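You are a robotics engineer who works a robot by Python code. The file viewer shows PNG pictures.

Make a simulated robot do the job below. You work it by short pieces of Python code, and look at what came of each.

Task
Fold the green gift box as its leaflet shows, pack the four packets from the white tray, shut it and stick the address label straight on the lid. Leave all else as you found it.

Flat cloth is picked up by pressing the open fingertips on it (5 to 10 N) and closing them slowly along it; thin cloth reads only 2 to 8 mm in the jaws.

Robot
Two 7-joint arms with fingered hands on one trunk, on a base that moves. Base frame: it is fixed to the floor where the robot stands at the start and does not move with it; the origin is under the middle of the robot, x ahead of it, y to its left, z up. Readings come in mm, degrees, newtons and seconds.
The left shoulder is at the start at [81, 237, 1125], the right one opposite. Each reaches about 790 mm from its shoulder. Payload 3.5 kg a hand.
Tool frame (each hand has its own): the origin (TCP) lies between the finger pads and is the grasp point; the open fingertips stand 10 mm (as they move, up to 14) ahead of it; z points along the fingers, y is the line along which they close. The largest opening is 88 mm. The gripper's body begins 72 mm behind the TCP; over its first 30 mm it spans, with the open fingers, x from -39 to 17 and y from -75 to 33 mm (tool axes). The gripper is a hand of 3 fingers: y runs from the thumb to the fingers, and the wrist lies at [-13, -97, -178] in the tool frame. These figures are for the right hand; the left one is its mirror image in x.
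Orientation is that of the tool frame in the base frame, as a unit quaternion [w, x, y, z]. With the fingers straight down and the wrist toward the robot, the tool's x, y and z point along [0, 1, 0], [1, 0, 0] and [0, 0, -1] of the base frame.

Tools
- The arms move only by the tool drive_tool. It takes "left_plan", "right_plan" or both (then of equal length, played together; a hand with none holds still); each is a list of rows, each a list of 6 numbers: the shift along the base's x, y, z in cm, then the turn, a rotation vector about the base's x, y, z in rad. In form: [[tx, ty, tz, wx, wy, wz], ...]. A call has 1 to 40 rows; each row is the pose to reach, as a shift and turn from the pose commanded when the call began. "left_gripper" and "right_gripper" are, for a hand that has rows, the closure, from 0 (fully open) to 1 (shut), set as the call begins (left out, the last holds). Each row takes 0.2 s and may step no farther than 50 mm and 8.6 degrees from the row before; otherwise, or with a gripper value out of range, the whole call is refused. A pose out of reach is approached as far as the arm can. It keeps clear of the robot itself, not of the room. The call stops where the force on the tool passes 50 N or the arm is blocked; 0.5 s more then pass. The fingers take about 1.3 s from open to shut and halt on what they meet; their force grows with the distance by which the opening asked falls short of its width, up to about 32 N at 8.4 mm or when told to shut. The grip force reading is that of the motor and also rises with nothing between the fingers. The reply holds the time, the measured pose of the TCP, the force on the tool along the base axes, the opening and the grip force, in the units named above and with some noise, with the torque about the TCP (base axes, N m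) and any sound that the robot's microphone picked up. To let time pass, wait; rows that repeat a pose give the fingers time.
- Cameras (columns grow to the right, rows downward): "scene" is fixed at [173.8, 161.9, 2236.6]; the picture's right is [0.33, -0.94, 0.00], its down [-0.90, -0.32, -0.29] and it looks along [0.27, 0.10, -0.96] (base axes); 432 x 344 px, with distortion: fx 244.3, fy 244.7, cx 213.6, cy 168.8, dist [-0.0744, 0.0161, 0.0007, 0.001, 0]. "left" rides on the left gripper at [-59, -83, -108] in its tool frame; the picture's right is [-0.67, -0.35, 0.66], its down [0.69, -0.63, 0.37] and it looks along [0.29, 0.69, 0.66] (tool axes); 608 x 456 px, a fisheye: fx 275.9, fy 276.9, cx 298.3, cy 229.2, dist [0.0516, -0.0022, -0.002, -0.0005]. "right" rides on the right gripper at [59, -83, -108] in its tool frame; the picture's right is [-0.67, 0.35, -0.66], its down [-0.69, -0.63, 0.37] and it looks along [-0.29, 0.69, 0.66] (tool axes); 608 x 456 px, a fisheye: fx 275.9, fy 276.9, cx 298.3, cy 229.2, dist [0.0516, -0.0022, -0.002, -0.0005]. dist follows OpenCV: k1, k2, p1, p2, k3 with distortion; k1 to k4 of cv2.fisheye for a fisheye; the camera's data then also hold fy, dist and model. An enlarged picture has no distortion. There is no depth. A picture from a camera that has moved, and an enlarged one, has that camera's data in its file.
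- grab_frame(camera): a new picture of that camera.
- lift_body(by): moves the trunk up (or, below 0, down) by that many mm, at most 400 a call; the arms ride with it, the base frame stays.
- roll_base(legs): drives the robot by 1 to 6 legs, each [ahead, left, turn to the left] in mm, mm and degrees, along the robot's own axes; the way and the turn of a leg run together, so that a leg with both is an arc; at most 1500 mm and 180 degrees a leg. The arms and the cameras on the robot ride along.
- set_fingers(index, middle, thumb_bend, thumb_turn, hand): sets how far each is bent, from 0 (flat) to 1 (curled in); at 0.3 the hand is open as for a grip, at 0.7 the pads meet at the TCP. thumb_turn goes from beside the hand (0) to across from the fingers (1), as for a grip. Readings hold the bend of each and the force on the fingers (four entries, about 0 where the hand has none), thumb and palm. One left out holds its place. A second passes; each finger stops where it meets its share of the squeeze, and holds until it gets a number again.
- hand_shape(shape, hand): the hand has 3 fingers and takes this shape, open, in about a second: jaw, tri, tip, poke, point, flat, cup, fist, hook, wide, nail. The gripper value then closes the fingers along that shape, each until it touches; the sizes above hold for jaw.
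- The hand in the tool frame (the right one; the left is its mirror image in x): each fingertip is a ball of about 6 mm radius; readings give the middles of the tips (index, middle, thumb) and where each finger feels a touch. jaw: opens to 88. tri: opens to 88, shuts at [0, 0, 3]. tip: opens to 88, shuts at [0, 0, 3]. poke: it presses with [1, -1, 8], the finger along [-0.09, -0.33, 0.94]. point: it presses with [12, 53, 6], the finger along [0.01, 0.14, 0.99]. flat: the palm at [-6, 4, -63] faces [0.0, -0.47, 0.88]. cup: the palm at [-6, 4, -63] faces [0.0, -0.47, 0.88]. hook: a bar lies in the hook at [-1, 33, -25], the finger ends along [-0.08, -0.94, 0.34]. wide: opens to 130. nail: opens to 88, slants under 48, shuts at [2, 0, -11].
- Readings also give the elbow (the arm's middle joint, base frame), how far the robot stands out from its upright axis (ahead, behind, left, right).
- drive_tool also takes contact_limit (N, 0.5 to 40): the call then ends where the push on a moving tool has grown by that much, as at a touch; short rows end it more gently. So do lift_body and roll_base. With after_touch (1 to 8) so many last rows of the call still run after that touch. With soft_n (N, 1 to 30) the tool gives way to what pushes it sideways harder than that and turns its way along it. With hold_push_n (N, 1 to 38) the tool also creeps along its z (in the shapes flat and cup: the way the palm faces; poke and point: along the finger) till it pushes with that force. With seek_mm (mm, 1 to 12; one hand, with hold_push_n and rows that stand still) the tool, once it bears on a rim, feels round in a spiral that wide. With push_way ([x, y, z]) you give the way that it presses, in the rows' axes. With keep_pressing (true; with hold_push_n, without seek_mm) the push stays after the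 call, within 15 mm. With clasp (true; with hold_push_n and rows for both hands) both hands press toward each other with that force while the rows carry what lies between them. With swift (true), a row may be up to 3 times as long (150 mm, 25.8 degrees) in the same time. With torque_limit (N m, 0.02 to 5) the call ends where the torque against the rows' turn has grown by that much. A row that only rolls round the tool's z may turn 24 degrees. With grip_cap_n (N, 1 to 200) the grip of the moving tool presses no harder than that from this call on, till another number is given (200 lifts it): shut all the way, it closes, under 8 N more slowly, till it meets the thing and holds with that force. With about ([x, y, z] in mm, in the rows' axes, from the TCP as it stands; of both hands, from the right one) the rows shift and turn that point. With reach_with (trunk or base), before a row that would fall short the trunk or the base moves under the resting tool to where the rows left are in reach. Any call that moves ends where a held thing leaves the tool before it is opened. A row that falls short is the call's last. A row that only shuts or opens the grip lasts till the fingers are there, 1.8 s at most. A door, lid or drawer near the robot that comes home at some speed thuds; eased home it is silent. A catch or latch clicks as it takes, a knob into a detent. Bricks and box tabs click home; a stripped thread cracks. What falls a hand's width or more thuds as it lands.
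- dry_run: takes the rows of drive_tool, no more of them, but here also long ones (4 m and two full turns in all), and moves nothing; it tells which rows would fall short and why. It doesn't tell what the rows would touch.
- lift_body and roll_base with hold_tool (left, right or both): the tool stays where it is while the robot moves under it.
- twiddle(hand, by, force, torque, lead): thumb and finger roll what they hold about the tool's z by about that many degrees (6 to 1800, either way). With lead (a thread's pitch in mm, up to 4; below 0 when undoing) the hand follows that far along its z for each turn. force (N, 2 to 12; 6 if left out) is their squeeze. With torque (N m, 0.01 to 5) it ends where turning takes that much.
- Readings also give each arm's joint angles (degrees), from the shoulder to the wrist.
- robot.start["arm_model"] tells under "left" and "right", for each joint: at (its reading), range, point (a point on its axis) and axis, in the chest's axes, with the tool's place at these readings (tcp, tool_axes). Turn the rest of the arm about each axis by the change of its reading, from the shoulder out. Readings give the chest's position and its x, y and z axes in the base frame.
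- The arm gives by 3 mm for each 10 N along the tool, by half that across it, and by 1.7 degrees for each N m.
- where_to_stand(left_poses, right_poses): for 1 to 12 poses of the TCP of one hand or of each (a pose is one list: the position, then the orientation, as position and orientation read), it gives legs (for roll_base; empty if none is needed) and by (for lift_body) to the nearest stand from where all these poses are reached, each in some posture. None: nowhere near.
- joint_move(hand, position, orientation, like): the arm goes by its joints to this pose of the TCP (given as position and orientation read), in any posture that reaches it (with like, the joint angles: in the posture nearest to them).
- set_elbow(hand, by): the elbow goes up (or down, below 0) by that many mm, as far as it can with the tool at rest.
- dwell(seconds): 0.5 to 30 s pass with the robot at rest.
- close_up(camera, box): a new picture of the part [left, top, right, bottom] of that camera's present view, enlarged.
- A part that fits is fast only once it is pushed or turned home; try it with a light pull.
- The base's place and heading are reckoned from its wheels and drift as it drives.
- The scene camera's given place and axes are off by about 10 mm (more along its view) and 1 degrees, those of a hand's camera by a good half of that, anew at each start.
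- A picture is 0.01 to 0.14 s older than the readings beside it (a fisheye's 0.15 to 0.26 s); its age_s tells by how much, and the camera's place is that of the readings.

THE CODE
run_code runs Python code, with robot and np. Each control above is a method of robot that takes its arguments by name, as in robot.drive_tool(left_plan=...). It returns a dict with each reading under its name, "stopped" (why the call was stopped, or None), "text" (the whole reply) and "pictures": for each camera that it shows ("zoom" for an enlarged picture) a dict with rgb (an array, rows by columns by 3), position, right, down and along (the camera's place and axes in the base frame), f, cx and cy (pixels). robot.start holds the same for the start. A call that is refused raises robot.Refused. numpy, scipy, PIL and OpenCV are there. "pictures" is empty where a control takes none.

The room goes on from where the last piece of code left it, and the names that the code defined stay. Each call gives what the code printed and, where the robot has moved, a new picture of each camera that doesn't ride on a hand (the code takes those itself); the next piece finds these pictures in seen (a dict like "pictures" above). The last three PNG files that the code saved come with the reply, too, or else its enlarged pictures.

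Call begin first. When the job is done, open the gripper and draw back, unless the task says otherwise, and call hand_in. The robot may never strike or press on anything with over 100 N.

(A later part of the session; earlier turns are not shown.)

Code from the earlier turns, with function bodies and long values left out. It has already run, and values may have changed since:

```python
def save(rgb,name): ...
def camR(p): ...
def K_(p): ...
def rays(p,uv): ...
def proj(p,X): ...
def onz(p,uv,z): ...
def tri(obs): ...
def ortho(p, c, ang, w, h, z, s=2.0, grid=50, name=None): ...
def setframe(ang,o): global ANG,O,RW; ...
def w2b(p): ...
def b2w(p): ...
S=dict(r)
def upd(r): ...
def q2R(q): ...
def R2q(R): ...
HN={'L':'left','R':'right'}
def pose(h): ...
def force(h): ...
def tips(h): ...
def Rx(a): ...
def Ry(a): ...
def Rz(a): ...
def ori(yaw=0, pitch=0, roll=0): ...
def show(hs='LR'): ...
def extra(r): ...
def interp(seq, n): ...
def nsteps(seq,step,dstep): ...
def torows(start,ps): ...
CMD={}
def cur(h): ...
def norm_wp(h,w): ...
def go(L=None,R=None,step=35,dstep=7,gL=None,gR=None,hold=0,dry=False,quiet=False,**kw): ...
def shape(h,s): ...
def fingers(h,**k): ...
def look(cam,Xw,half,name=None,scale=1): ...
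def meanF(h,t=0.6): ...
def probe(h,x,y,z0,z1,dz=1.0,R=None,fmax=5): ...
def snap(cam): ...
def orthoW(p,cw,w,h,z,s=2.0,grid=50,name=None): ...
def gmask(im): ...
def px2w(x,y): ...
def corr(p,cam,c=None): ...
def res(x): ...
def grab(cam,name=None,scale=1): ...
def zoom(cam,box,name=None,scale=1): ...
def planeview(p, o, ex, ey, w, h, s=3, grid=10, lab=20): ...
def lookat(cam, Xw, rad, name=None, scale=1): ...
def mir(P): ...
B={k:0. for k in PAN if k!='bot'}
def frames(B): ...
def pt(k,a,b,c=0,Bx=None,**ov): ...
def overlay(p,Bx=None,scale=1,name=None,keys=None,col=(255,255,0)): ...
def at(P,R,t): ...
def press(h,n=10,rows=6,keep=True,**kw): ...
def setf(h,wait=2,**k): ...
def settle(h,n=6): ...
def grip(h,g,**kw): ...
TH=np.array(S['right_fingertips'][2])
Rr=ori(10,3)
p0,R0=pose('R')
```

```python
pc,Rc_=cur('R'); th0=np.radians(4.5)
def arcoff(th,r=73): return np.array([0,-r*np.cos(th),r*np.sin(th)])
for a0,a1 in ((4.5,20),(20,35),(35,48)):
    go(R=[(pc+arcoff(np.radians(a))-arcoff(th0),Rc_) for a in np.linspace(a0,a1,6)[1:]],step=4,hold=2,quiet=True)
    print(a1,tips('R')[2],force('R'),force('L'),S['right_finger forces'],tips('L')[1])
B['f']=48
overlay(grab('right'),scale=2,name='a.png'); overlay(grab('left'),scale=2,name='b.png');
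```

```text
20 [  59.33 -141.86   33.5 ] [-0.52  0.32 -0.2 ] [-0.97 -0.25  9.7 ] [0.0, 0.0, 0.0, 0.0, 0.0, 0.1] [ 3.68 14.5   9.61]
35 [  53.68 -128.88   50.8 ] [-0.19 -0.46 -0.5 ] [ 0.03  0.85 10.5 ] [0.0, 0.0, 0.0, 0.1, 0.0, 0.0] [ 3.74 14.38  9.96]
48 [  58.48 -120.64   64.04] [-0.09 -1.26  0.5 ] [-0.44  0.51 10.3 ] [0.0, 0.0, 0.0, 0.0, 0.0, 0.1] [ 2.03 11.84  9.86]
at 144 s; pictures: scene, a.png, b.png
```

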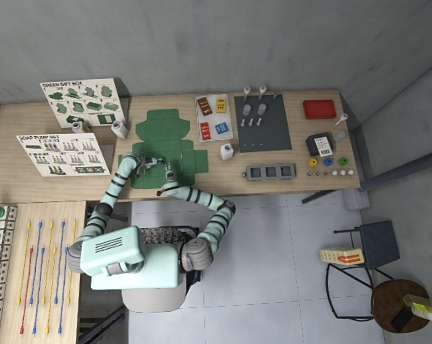

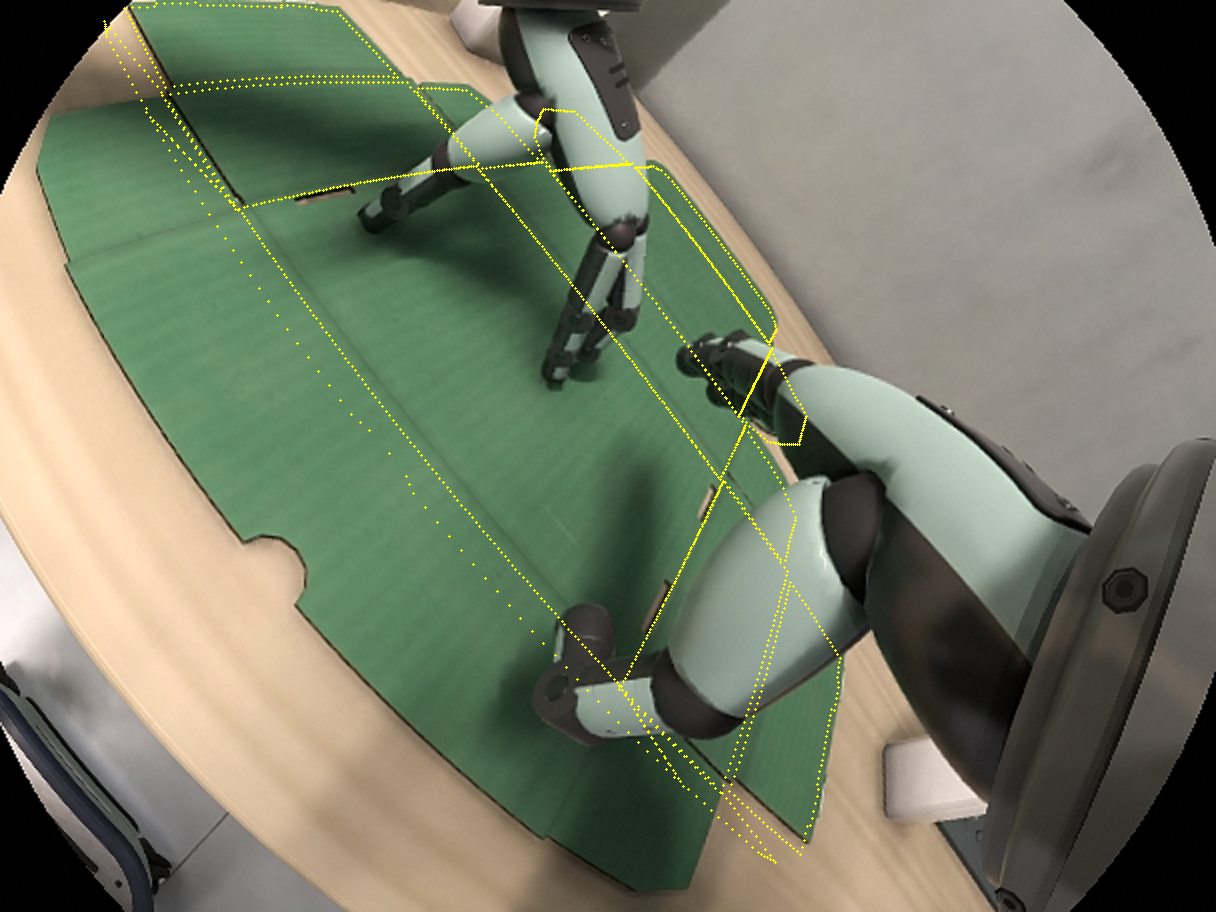

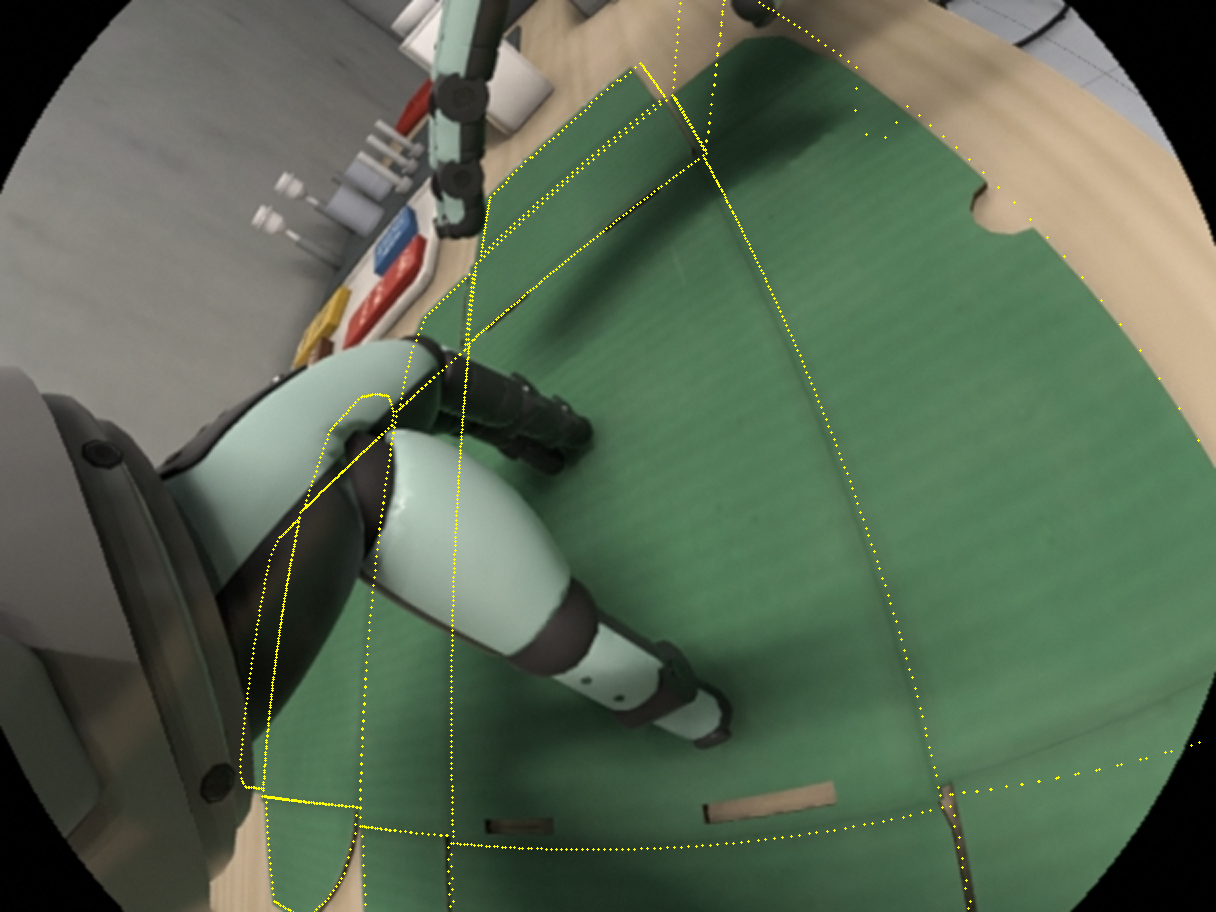

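```python
B['f']=0; B['y']=1.5
shape('R','jaw'); settle('R')
setf('R',index=0,middle=0,thumb_bend=0.68,thumb_turn=1)
TH=np.array(S['right_fingertips'][2])
press('L',16,5)
Rr=ori(10,-2)
go(R=at([60,-162,45],Rr,TH),quiet=True)
go(R=at([60,-162,10],Rr,TH),step=10,quiet=True)
press('R',2,8,keep=False); print(tips('R')[2])
p0,R0=pose('R'); C0=p0+R0@TH
for d in (6,9,12,14,16):
    go(R=(p0+[0,d,0.3],R0),step=2,hold=3,quiet=True); print(d,tips('R')[2],force('R'),force('L'),S['right_finger forces'])
    if abs(force('R')[1])>4.5: break
lookat('left',tips('R')[2],40,'b.png');
```

```text
R tips [[4.8, 48.7, 2.3], [-9.2, 49.8, 2.5], [0.9, -50.2, 1.2]] [0.3, 0.3, 0.34, 0.98] 83.1
[[10.0, 79.1, -17.3], [-9.6, 89.0, -16.4], [-2.2, -17.1, 5.0]] [0.0, 0.0, 0.33, 1.0]
  > left joints allow a turn about the tool's z of: [50.0, -90.0]
L p [-42.  -13.5  11.1] y [0.94 0.34 0.03] z [ 0.02  0.01 -1.  ] F [ 0.2  1.3 16.2] w 87.1 gf 0.2 ff [0.1, 14.4, 0.1, 0.1, 1.6, 0.0] el [-279. -284.  139.] q [ 45  11 -22  74  76 -88 -12]
  > right joints allow a turn about the tool's z of: [60.0, -300.0]
R p [  58.5 -145.3    9.9] y [-0.17  0.98 -0.03] z [ 0.   -0.03 -1.  ] F [-0.3 -0.8  0. ] w 97.7 gf 0.1 ff [0.0, 0.1, 0.0, 0.1, 0.3, 0.0] el [ 351. -334.  145.] q [  37   36  -54  121   50 -105   94]
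[  63.92 -174.11    7.54]
6 [  68.79 -170.18    7.05] [-0.12 -0.28  1.3 ] [-0.72  0.62 16.3 ] [0.0, 0.0, 0.0, 0.1, 0.0, 0.0]
9 [  69.05 -167.47    6.65] [-0.18  0.08  0.3 ] [-1.02  0.42 16.  ] [0.0, 0.0, 0.0, 0.0, 0.0, 0.0]
12 [  70.34 -164.65    5.85] [-0.95 -0.47  0.6 ] [-1.82 -0.21 16.5 ] [0.0, 0.0, 0.0, 0.0, 0.0, 0.1]
14 [  70.53 -162.89    6.35] [-0.55  0.23  0.7 ] [-1.4 -0.5 16.3] [0.0, 0.1, 0.0, 0.0, 0.1, 0.0]
16 [  69.93 -160.69    5.25] [-0.3  1.1  0. ] [-2.21  0.16 15.8 ] [0.0, 0.0, 0.0, 0.0, 0.0, 0.0]
at 161 s; pictures: scene, b.png
```

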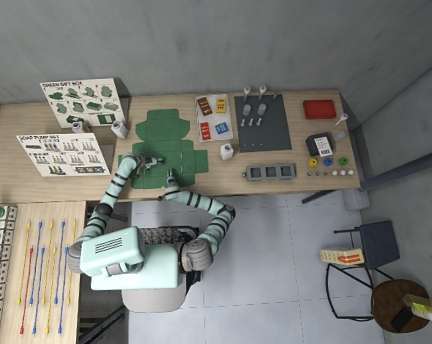

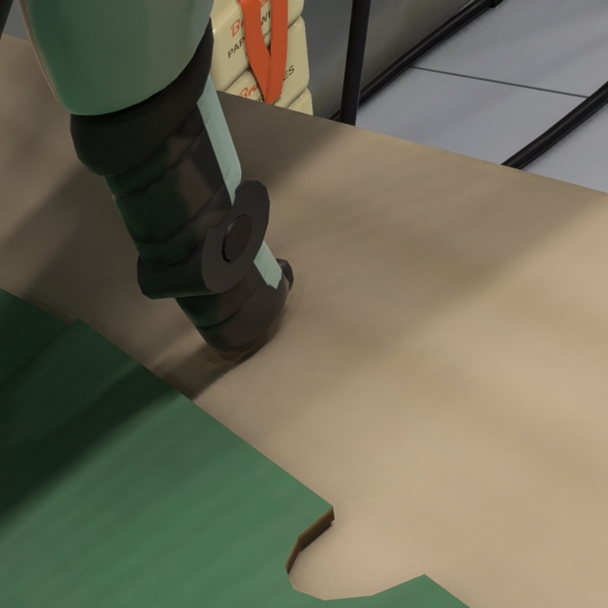

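```python
go(R=(pose('R')[0]+[0,-15,25],None),quiet=True)
shape('R','jaw'); settle('R'); grip('R',0.9)
setf('R',index=0,middle=0)
TH=np.array(S['right_fingertips'][2])
Rr=ori(10,2)
go(R=at([60,-164,15],Rr,TH),quiet=True)
go(R=at([60,-162,7],Rr,TH),step=3,hold=2,quiet=True); print(tips('R')[2],force('R'))
for d in (-156,-153,-150,-148,-146):
    go(R=at([60,d,6.5],Rr,TH),step=2,hold=3,quiet=True); print(d,tips('R')[2],force('R'),force('L'),S['right_finger forces'],S['right_fingertips'][2])
    if abs(force('R')[1])>4.5: break
lookat('left',tips('R')[2],40,'b.png');
```

```text
R tips [[5.9, 49.4, 1.5], [-9.0, 49.8, 3.1], [0.4, -50.4, 0.9]] [0.31, 0.3, 0.32, 0.97] 84.0
R tips [[4.5, 9.8, 3.0], [-8.8, 9.7, 2.5], [0.4, -11.7, 2.5]] [0.66, 0.66, 0.66, 1.0] 8.4
[[10.1, 79.1, -18.5], [-9.0, 89.0, -15.7], [-0.7, -10.5, 3.0]] [0.0, 0.01, 0.7, 1.0]
[  59.58 -162.9     7.38] [-0.25  0.97 -0.2 ]
-156 [  59.94 -158.88    7.84] [ 0.25 -0.97  4.2 ] [-0.19 -0.46 14.7 ] [0.1, 0.0, 0.0, 0.1, 3.3, 0.0] [0.4, -12.0, 3.1]
-153 [  60.7  -155.96    7.04] [-0.42 -1.78  2.2 ] [-0.63  0.05 15.3 ] [0.0, 0.1, 0.0, 0.0, 2.9, 0.0] [0.4, -12.0, 3.1]
-150 [  59.29 -153.18    6.44] [ 0.58 -1.22  2.8 ] [-0.32  0.02 16.3 ] [0.0, 0.0, 0.1, 0.1, 2.6, 0.0] [0.4, -12.0, 3.1]
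-148 [  57.47 -150.8     8.24] [ 0.28 -0.88  2.8 ] [ 0.02  0.32 14.4 ] [0.0, 0.1, 0.0, 0.0, 3.2, 0.0] [0.4, -12.0, 3.1]
-146 [  59.16 -149.06    7.02] [-1.29 -1.52  3.2 ] [-0.49  0.64 14.  ] [0.0, 0.1, 0.1, 0.0, 3.8, 0.1] [0.5, -12.7, 2.9]
at 181 s; pictures: scene, b.png
```

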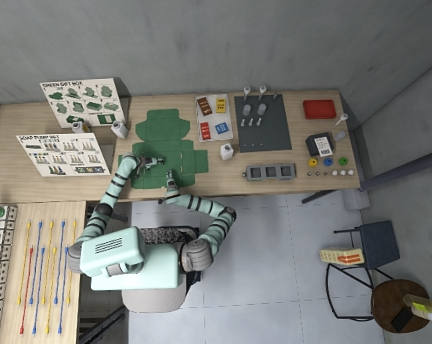

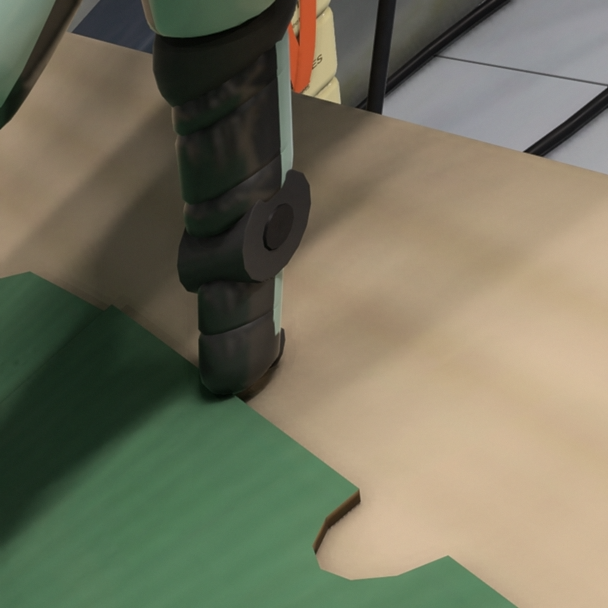

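```python
for d in (-144,-142,-140):
    go(R=at([60,d,6.5],Rr,TH),step=2,hold=3,quiet=True); print(d,tips('R')[2],force('R'),force('L'),S['right_finger forces'],S['right_fingertips'][2])
    if abs(force('R')[1])>4.5: break
lookat('left',tips('R')[2],40,'a.png');
go(R=[at([60,d+0.5*i,6.5+2*i],ori(10,2+6*i),TH) for i in range(1,6)],step=5,dstep=3,hold=3,quiet=True); print(tips('R')[2],force('R'),force('L'),S['right_finger forces'],S['right_fingertips'][2])
lookat('left',tips('R')[2],40,'b.png');lookat('right',tips('R')[2],50,'c.png');
```

```text
-144 [  59.07 -148.53    7.79] [ 0.82 -2.19  2.8 ] [ 0.18  1.98 16.6 ] [0.0, 0.0, 0.1, 0.0, 4.1, 0.0] [0.3, -13.7, 2.6]
-142 [  60.38 -148.12    8.93] [-0.7 -3.5  2.9] [-0.15  0.17 16.  ] [0.1, 0.0, 0.0, 0.1, 4.4, 0.0] [-0.1, -15.4, 2.5]
-140 [  58.9  -147.82    8.59] [ 0.61 -3.72  5.4 ] [-0.91  1.46 15.3 ] [0.0, 0.0, 0.1, 0.0, 6.7, 0.1] [1.3, -15.2, 2.5]
[  59.5  -146.16    9.74] [ 0.46 -5.39  0.4 ] [-1.16  0.59 17.  ] [0.0, 0.0, 0.0, 0.0, 5.5, 0.0] [0.5, -19.1, 3.6]
at 190 s; pictures: scene, a.png, b.png, c.png
```

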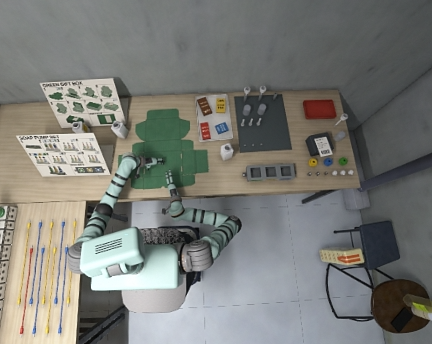

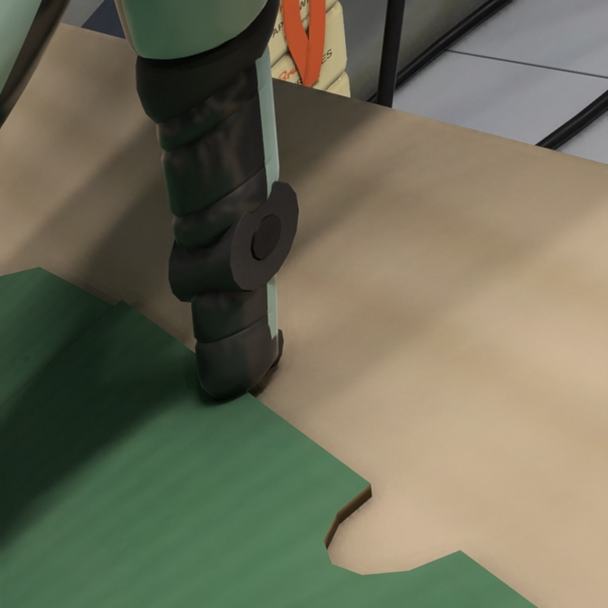

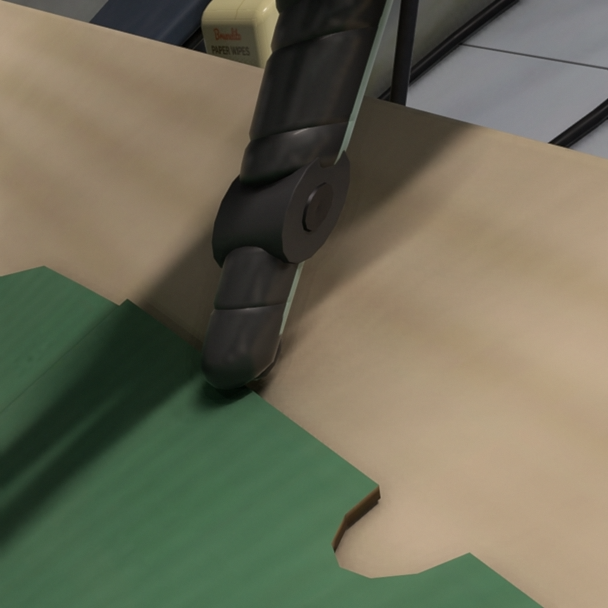

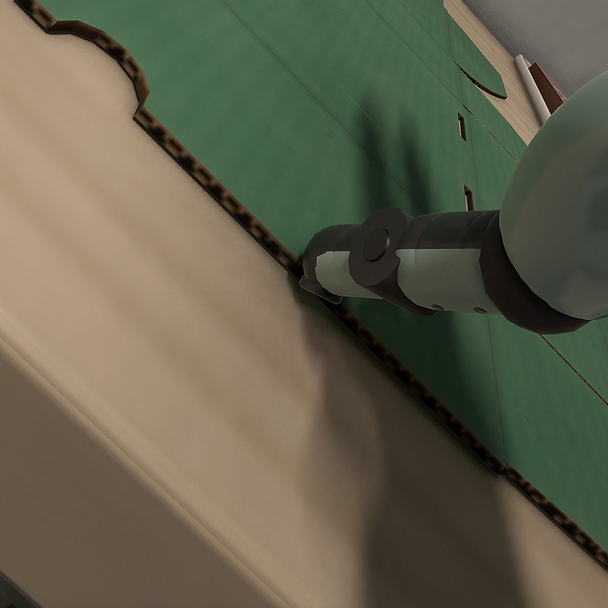

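```python
C1=np.array([60,d+2.5,16.5]); Rr=ori(10,34)
prev=1.5
for a1 in (10,20,35):
    go(R=[at(C1+arcoff(np.radians(a))-arcoff(np.radians(1.5)),Rr,TH) for a in np.linspace(prev,a1,5)[1:]],step=4,hold=2,quiet=True); prev=a1
    print(a1,tips('R')[2],force('R'),force('L'),S['right_finger forces'],S['right_fingertips'][2])
    if abs(force('R')[1])<1.0 and S['right_finger forces'][4]<0.5: break
B['f']=a1
overlay(grab('right'),scale=2,name='a.png'); lookat('left',tips('R')[2],60,'b.png');
```

```text
10 [  59.1  -137.45   25.31] [ 0.28 -0.12 -1.1 ] [-1.74  0.51 15.8 ] [0.0, 0.1, 0.1, 0.0, 0.1, 0.0] [-0.6, -10.7, 3.3]
at 193 s; pictures: scene, a.png, b.png
```

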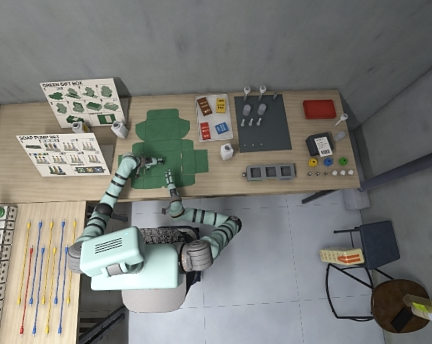

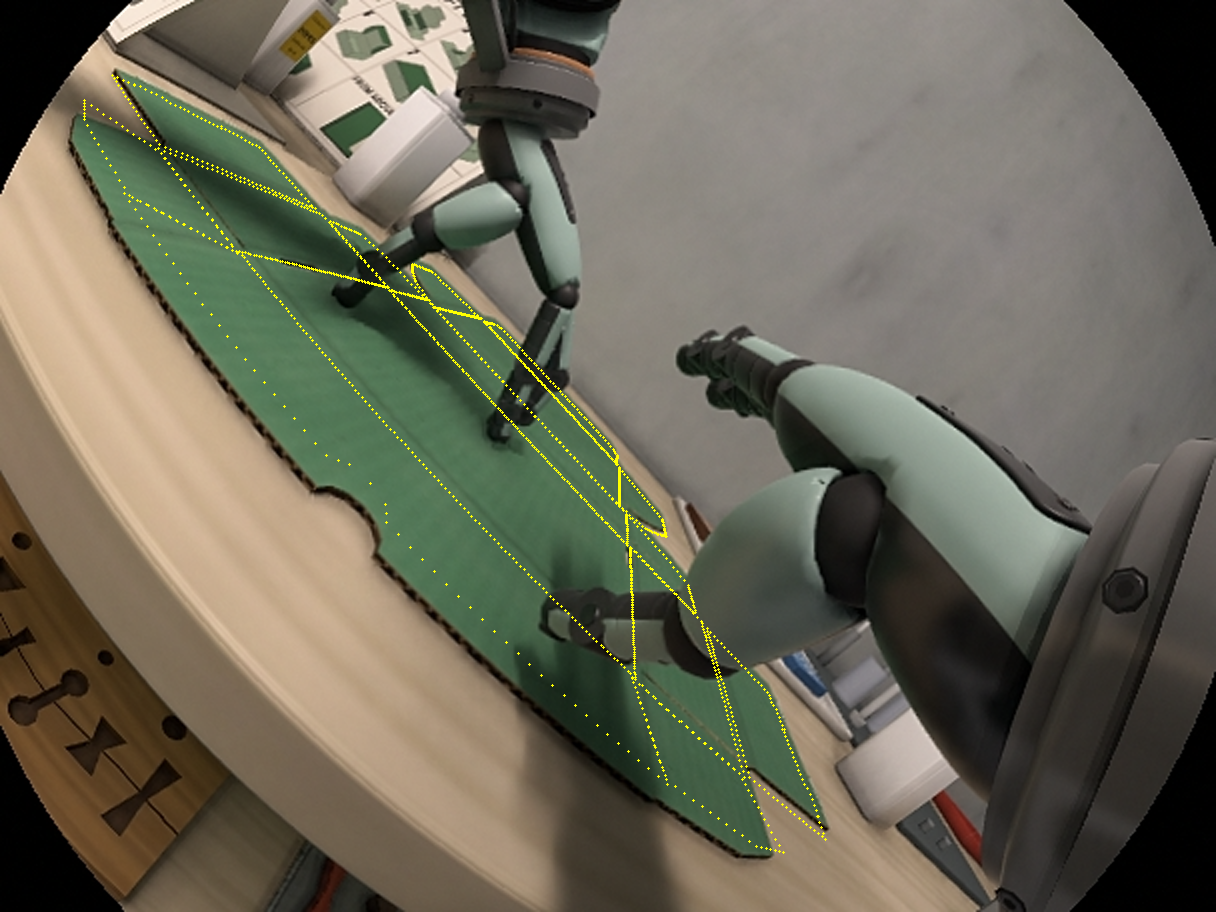

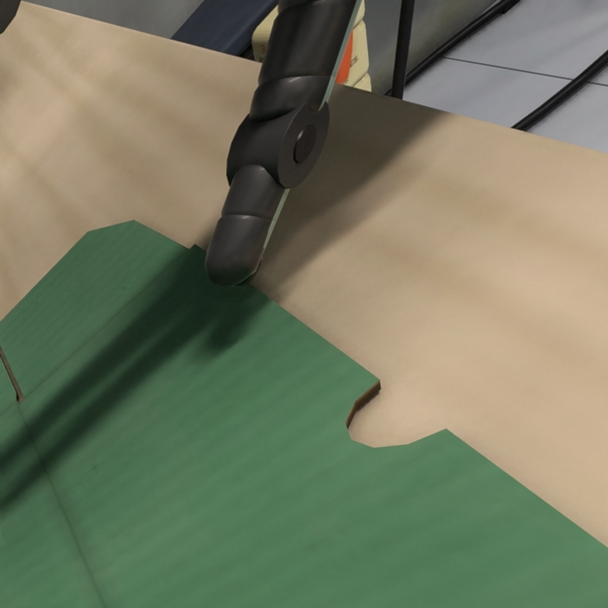

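```python
B['f']=0
go(R=([190,-170,150],ori(20,0)),quiet=True)
press('L',10,4,keep=False)
p,R=pose('L')
go(L=(p+[10,-90,0],R),step=6,hold_push_n=10,keep_pressing=True,hold=2)
B['x']=10;B['y']=-88
z=zoom('scene',[105,105,225,215]); overlay(z,scale=2,name='a.png');
overlay(grab('right'),scale=2,name='b.png');
```

```text
> left joints allow a turn about the tool's z of: [50.0, -90.0]
L p [-41.  -13.3  11.6] y [0.94 0.34 0.02] z [ 0.02  0.01 -1.  ] F [1.3 1.2 9.9] w 82.8 gf 0.0 ff [0.0, 9.9, 0.0, 0.0, 0.0, 0.0] el [-277. -286.  139.] q [ 45  12 -22  74  76 -89 -12]
  > left joints allow a turn about the tool's z of: [240.0, -70.0]
L p [ -30.6 -102.6   12. ] y [0.94 0.35 0.02] z [ 0.01  0.01 -1.  ] F [-0.3  2.9 10.4] w 81.7 gf 0.1 ff [0.1, 10.5, 0.1, 0.1, 0.1, 0.0] el [-303. -340.  100.] q [ 33  14 -28  98  72 -94   3]
at 201 s; pictures: scene, a.png, b.png
```

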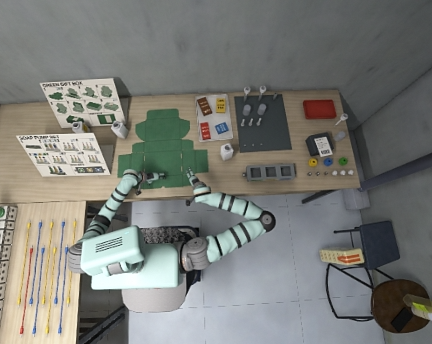

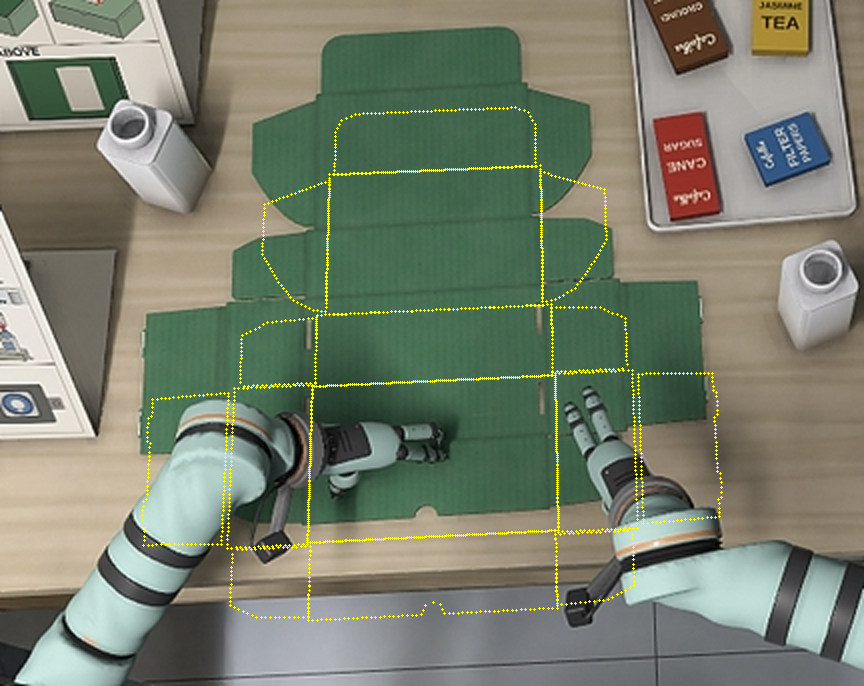

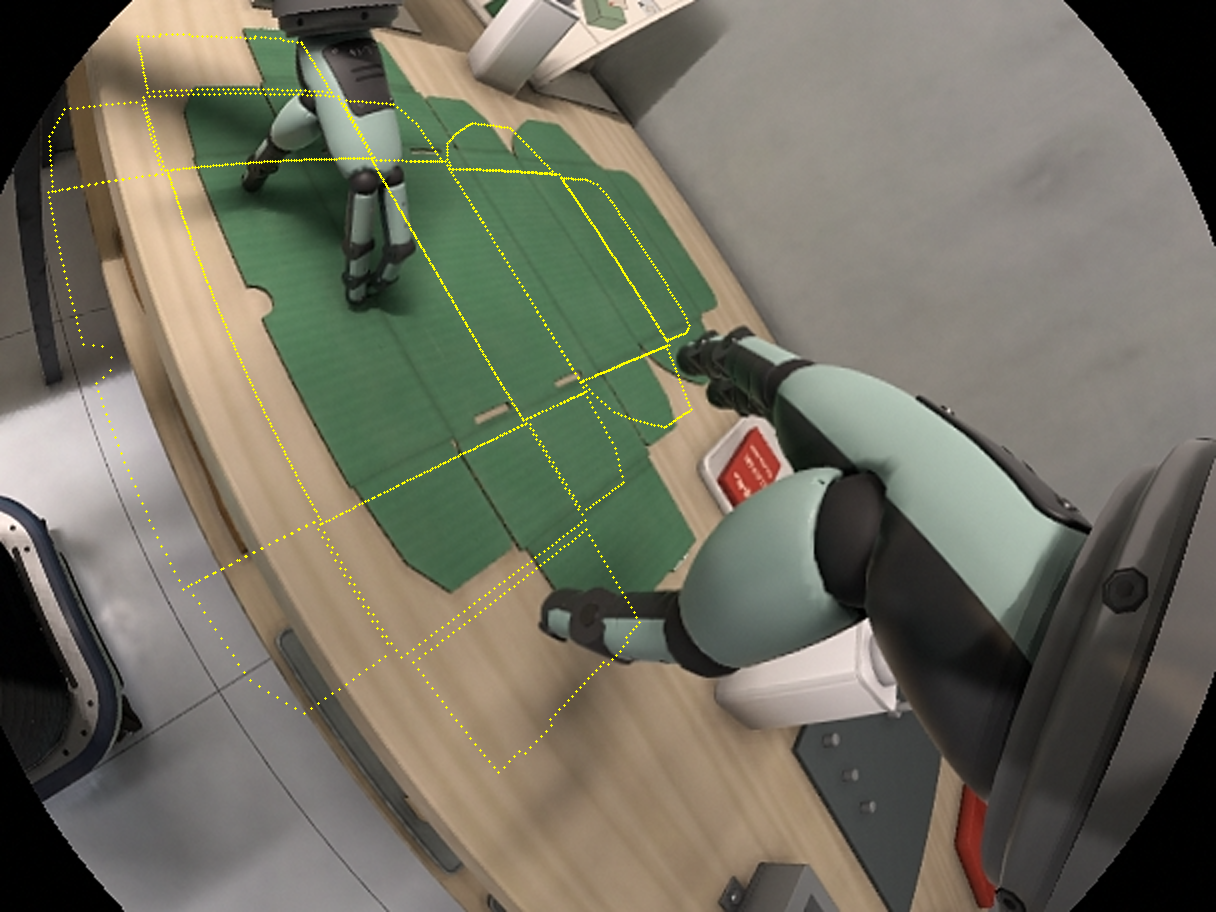

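```python
B['x']=0;B['y']=1.5
go(L=(pose('L')[0]+[0,0,50],None),quiet=True)
shape('L','flat'); settle('L')
setf('L',index=0.1,middle=0.12)
FT=np.mean(S['left_fingertips'][:2],axis=0); print(FT)
Rl=ori(-40,-5)
go(L=at([0,45,50],Rl,FT),quiet=True); go(L=at([0,45,13],Rl,FT),step=12,quiet=True); print(tips('L'))
press('L',8,8,keep=False,push_way=[0,0,-1]); print(tips('L'))
lookat('right',tips('L')[0],70,'a.png')
p,R=pose('L')
go(L=(p+[0,-25,0],R),step=4,hold_push_n=8,push_way=[0,0,-1],keep_pressing=True,hold=2)
B['y']=-24
z=zoom('scene',[105,105,225,215]); overlay(z,scale=2,name='b.png');
```

```text
L tips [[-9.0, 78.0, -16.6], [8.8, 88.9, -17.3], [-33.8, 47.7, -39.0]] [0.01, 0.0, 0.32, 0.0] 0.3
[[-7.7, 72.7, -10.7], [9.2, 75.3, -5.3], [-33.8, 47.7, -39.0]] [0.09, 0.12, 0.33, 0.05]
[ 0.75 74.   -8.  ]
[[ 6.69 37.89 16.38]
 [-4.91 50.38 10.81]
 [12.33  3.89 46.7 ]]
  > left joints allow a turn about the tool's z of: [70.0, -80.0]
L p [-46.4 -13.7   4.9] y [ 0.64  0.77 -0.07] z [-0.05 -0.05 -1.  ] F [-1.1 -1.1  4.5] w 30.6 gf 2.3 ff [0.0, 4.6, 0.1, 0.1, 0.1, 0.0] el [-285. -289.  134.] q [ 43  13 -30  82  56 -87  27]
[[ 6.48 37.64 10.51]
 [-4.02 51.    6.62]
 [11.88  3.2  40.37]]
  > left joints allow a turn about the tool's z of: [90.0, -70.0]
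L p [-46.3 -36.8   6.1] y [ 0.64  0.76 -0.06] z [-0.04 -0.04 -1.  ] F [-1.   3.  11.8] w 30.6 gf 6.0 ff [0.1, 11.4, 0.0, 0.1, 0.0, 0.0] el [-294. -307.  124.] q [ 40  14 -31  89  55 -90  30]
at 213 s; pictures: scene, a.png, b.png
```

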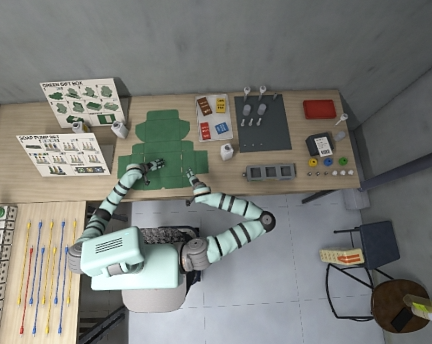

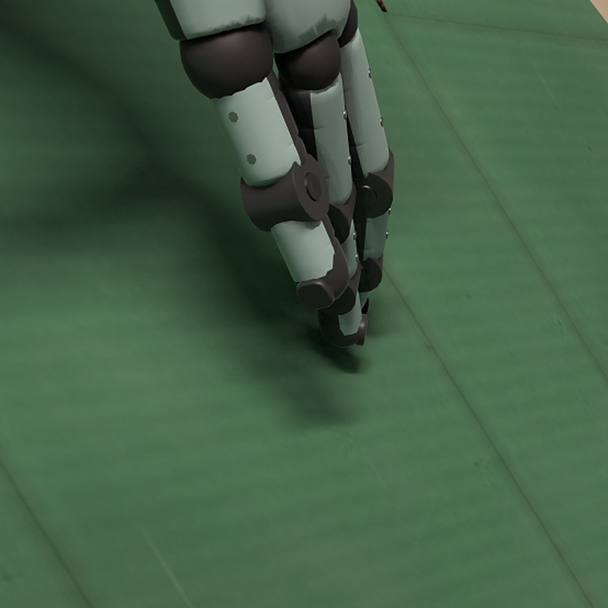

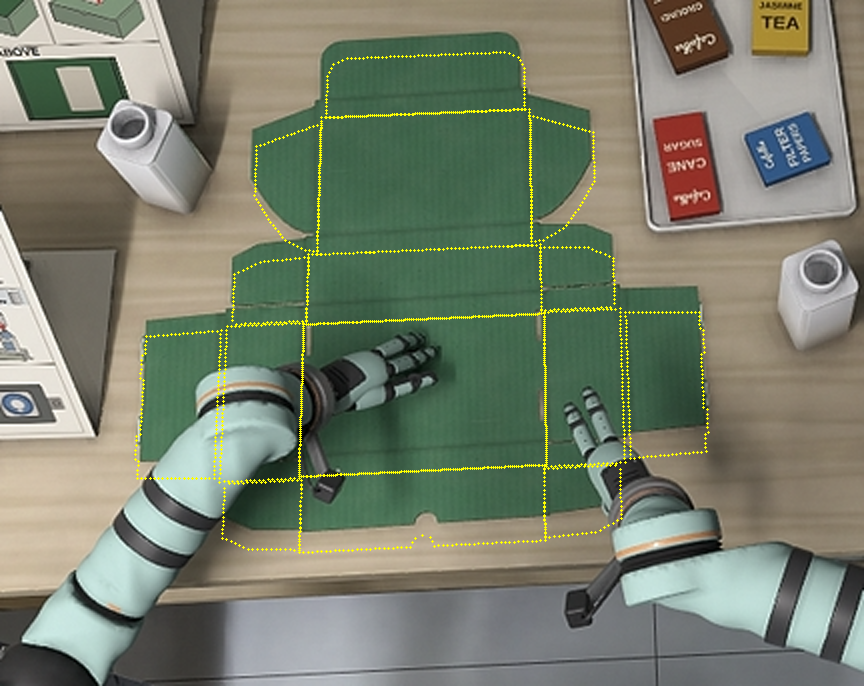

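```python
go(L=(pose('L')[0]+[0,0,30],None),quiet=True)
setf('L',index=0.0,middle=0.0)
FT=np.mean(S['left_fingertips'][:2],axis=0); print(FT)
Rl=ori(-40,8)
go(L=at([0,45,50],Rl,FT),quiet=True); go(L=at([0,45,13],Rl,FT),step=12,quiet=True); print(tips('L'))
press('L',5,10,keep=False,push_way=[0,0,-1]); print(tips('L'))
lookat('right',tips('L')[0],70,'a.png')
p,R=pose('L')
go(L=(p+[0,-25,0],R),step=4,hold_push_n=5,push_way=[0,0,-1],keep_pressing=True,hold=2)
B['y']=-29
z=zoom('scene',[105,105,225,215]); overlay(z,scale=2,name='b.png');
```

```text
[[-10.8, 78.8, -17.8], [9.4, 89.2, -16.1], [-33.8, 47.7, -39.0]] [0.0, 0.0, 0.32, 0.0]
[ -0.7   84.   -16.95]
[[ 4.17 34.61 10.54]
 [-4.49 55.68 10.24]
 [-0.06 -5.99 27.26]]
  > left joints allow a turn about the tool's z of: [100.0, -50.0]
L p [-53.7 -16.3 -24.6] y [0.64 0.76 0.14] z [ 0.09  0.11 -0.99] F [-0.   0.4  1.2] w 30.5 gf 1.0 ff [1.2, 0.2, 0.0, 0.0, 0.0, 0.1] el [-311. -336.  100.] q [ 33  16 -30  87  47 -67  17]
[[ 4.58 37.08  8.09]
 [-2.67 56.4   9.56]
 [-0.77 -6.37 20.62]]
  > left joints allow a turn about the tool's z of: [120.0, -50.0]
L p [-51.5 -41.1 -26.6] y [0.64 0.76 0.15] z [ 0.1   0.12 -0.99] F [2.  1.1 6.5] w 30.5 gf 2.8 ff [5.8, 0.0, 0.0, 0.1, 0.0, 0.0] el [-319. -353.   92.] q [ 29  16 -31  93  45 -68  19]
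at 222 s; pictures: scene, a.png, b.png
```

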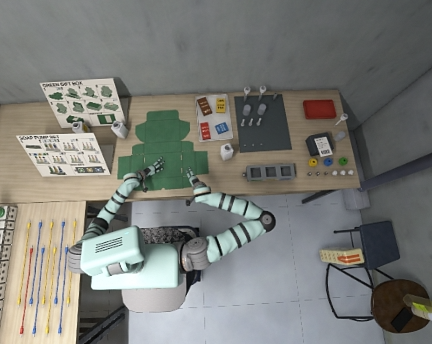

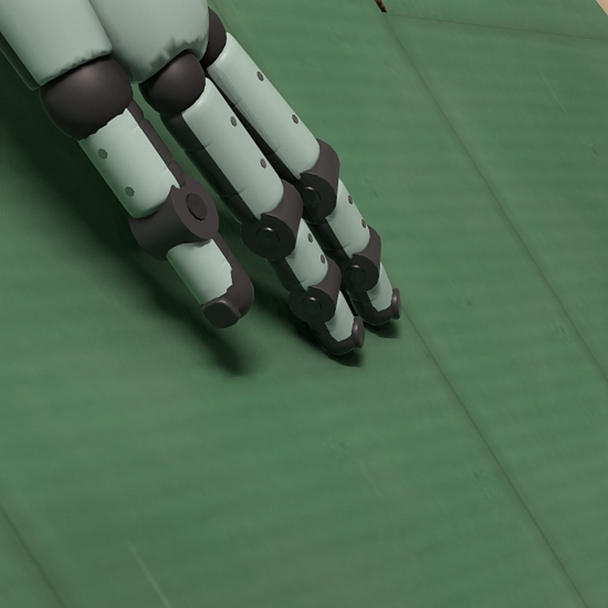

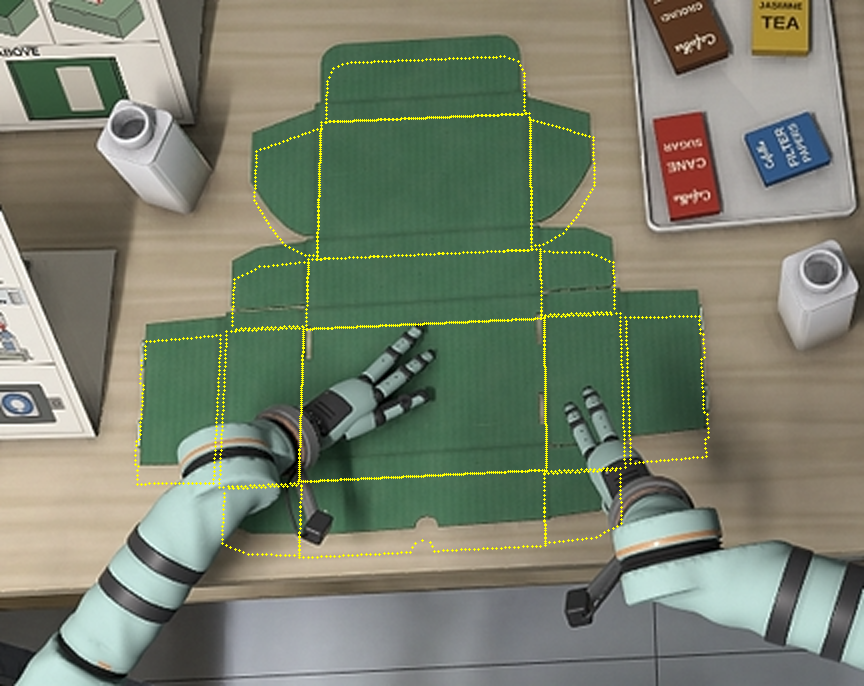

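```python
go(L=(pose('L')[0]+[0,0,70],None),quiet=True)
shape('L','jaw'); shape('R','jaw')
go(L=([-225,92,70],ori(0)),R=([228,92,70],ori(0)),gL=0.93,gR=0.93,quiet=True); settle('L'); settle('R')
go(L=([-225,92,14],None),R=([228,92,14],None),step=14,quiet=True)
r=upd(robot.drive_tool(left_plan=[[0]*6]*8,right_plan=[[0]*6]*8,hold_push_n=2.5)); CMD.clear(); show(); print(tips('L'),tips('R'))
pL,pR=pose('L')[0],pose('R')[0]
go(L=([-225,-5,pL[2]],None),R=([228,-5,pR[2]],None),step=6,hold_push_n=2,hold=2)
B['y']=-90
z=zoom('scene',[105,105,225,215]); overlay(z,scale=2,name='b.png');
```

```text
L tips [[-5.2, 9.0, 3.1], [8.4, 9.1, 2.6], [0.3, -9.9, 1.9]] [0.68, 0.67, 0.67, 1.0] 6.3
R tips [[5.1, 9.4, 2.6], [-8.3, 9.6, 2.7], [0.0, -9.5, 2.7]] [0.67, 0.67, 0.68, 1.0] 5.0
L p [-224.8   92.4    9.2] y [-0.  1.  0.] z [ 0.  0. -1.] F [-0.3 -0.3  4.2] w 6.6 gf 0.2 ff [0.0, 0.7, 0.1, 0.0, 3.8, 0.1] el [-328. -279.  156.] q [ 45  20 -16  69  39 -80  45]
R p [227.2  92.5   9.9] y [-0.  1. -0.] z [ 0.01 -0.   -1.  ] F [-0.3  0.   1. ] w 5.0 gf 0.0 ff [0.1, 0.0, 0.1, 0.1, 1.6, 0.0] el [ 360. -265.  236.] q [ 57  42 -52  67  60 -62  55]
[[-219.61  101.43    6.13]
 [-233.21  101.51    6.62]
 [-225.08   82.52    7.27]] [[222.07 101.84   7.24]
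 [235.47 102.08   7.23]
 [227.23  82.96   7.23]]
  > left joints allow a turn about the tool's z of: [130.0, -120.0]
  > right joints allow a turn about the tool's z of: [120.0, -120.0]
L p [-224.5   -4.7   10.6] y [-0.  1.  0.] z [ 0.  0. -1.] F [-0.9  1.2  1.5] w 5.3 gf 0.1 ff [0.0, 0.1, 0.0, 0.1, 1.2, 0.0] el [-351. -355.   99.] q [ 28  21 -14  98  41 -95  54]
R p [227.5  -4.6  10.2] y [-0.  1. -0.] z [ 0.01 -0.   -1.  ] F [-0.1  0.2  2.1] w 6.2 gf 0.1 ff [1.7, 0.0, 0.0, 0.0, 0.5, 0.0] el [ 423. -322.  226.] q [ 44  54 -50  97  55 -72  73]
at 236 s; pictures: scene, b.png
```

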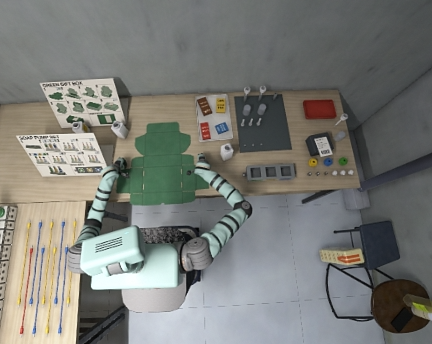

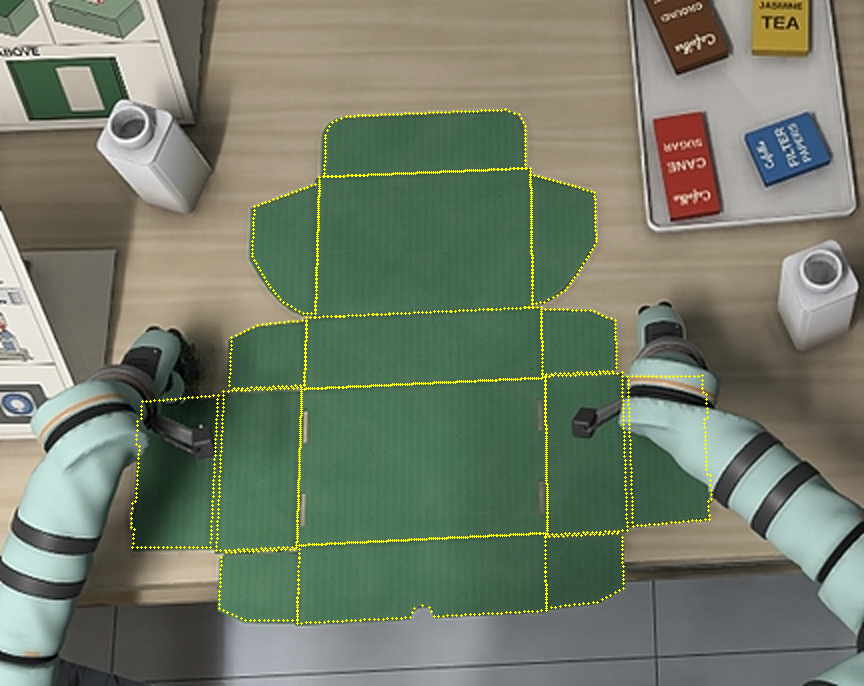

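```python
B['y']=-91.5
go(L=([-225,0,90],None),R=([228,0,90],None),quiet=True)
go(L=([-35,-65,70],ori(-65)),R=([190,-170,110],ori(25,10)),quiet=True)
go(L=([-35,-65,16],None),step=14,quiet=True); press('L',15,8)
def hookthumb(h,g=0.7):
    shape(h,'nail'); settle(h); grip(h,g); setf(h,index=0,middle=0); return np.array(S[HN[h]+'_fingertips'][2])
TH=hookthumb('R')
Rr=ori(25,25)
go(R=[at([70,-262,50],Rr,TH),at([70,-262,-14],Rr,TH),at([70,-232,-14],Rr,TH)],dry=True);
```

```text
> left joints allow a turn about the tool's z of: [90.0, -70.0]
L p [-34.8 -63.2  14. ] y [0.91 0.42 0.  ] z [-0.  0. -1.] F [-2.6  0.4 16.8] w 4.9 gf 0.1 ff [0.0, 0.0, 0.0, 0.0, 16.8, 0.0] el [-292. -317.  113.] q [ 37  12 -25  90  70 -93   3]
R tips [[0.0, 48.5, 2.2], [-7.6, -3.2, -40.3], [0.6, -50.2, 1.2]] [0.3, 0.93, 0.3, 0.97] 87.8
R tips [[0.9, 18.8, -11.0], [-7.6, -3.2, -40.3], [1.4, -20.2, -11.1]] [0.69, 0.93, 0.5, 1.0] 26.5
[[8.7, 80.3, -20.4], [-9.8, 88.6, -16.1], [1.4, -20.2, -11.1]] [0.0, 0.0, 0.44, 1.0]
right hand would fall short: row 2, 3, 4, 5 (row 2: joint 4 at its end (1 is at the shoulder); short by 29.0 mm and 3.0 degrees; another posture of the arm reaches the last pose; with reach_with the robot looks for a place from which the rows are in reach)
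right fingertips at the last pose, as now bent (base frame): [[364.0, 493.0, 886.0], [383.0, 487.0, 886.0], [311.0, 422.0, 836.0]]
at 253 s; pictures: scene
```

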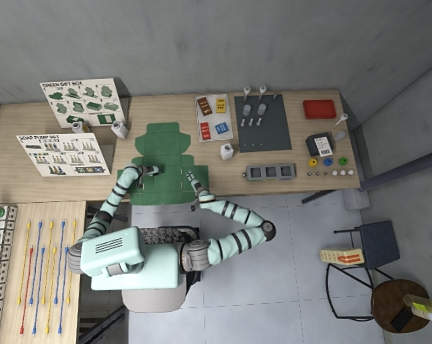

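```python
go(L=([-35,-65,40],None),quiet=True)
r=upd(robot.roll_base(legs=[[-100,15,0]],hold_tool='both')); extra(r); CMD.clear(); show(); print(b2w([*S['robot x, y, heading'][:2],0]),S['robot x, y, heading'],b2w(S['chest position']))
go(R=[at([70,-262,50],Rr,TH),at([70,-262,-14],Rr,TH),at([70,-232,-14],Rr,TH)],dry=True);
overlay(grab('right'),scale=2,name='a.png');overlay(grab('left'),scale=2,name='b.png');
```

```text
L p [-35.5 -64.9  32.3] y [ 0.91  0.42 -0.  ] z [ 0. -0. -1.] F [-0.6  0.   0.2] w 5.8 gf 0.1 ff [0.0, 0.1, 0.0, 0.0, 0.1, 0.0] el [-270. -350.  179.] q [ 55   9 -22  61  73 -84 -10]
R p [ 194.5 -162.7  108.8] y [-0.41  0.9   0.17] z [-0.08  0.16 -0.98] F [-0.1  0.5 -0.3] w 86.2 gf 0.0 ff [0.1, 0.0, 0.0, 0.0, 0.0, 0.0] el [ 463. -471.  289.] q [ 39  73 -43 121  63 -55  53]
[ -42.97 -645.84 -850.  ] [-112.6, 365.2, 22.2] [ -38.46 -646.97  351.2 ]
every row is in reach
right fingertips at the last pose, as now bent (base frame): [[364.0, 490.0, 887.0], [383.0, 484.0, 888.0], [311.0, 420.0, 836.0]]
at 256 s; pictures: scene, a.png, b.png
```

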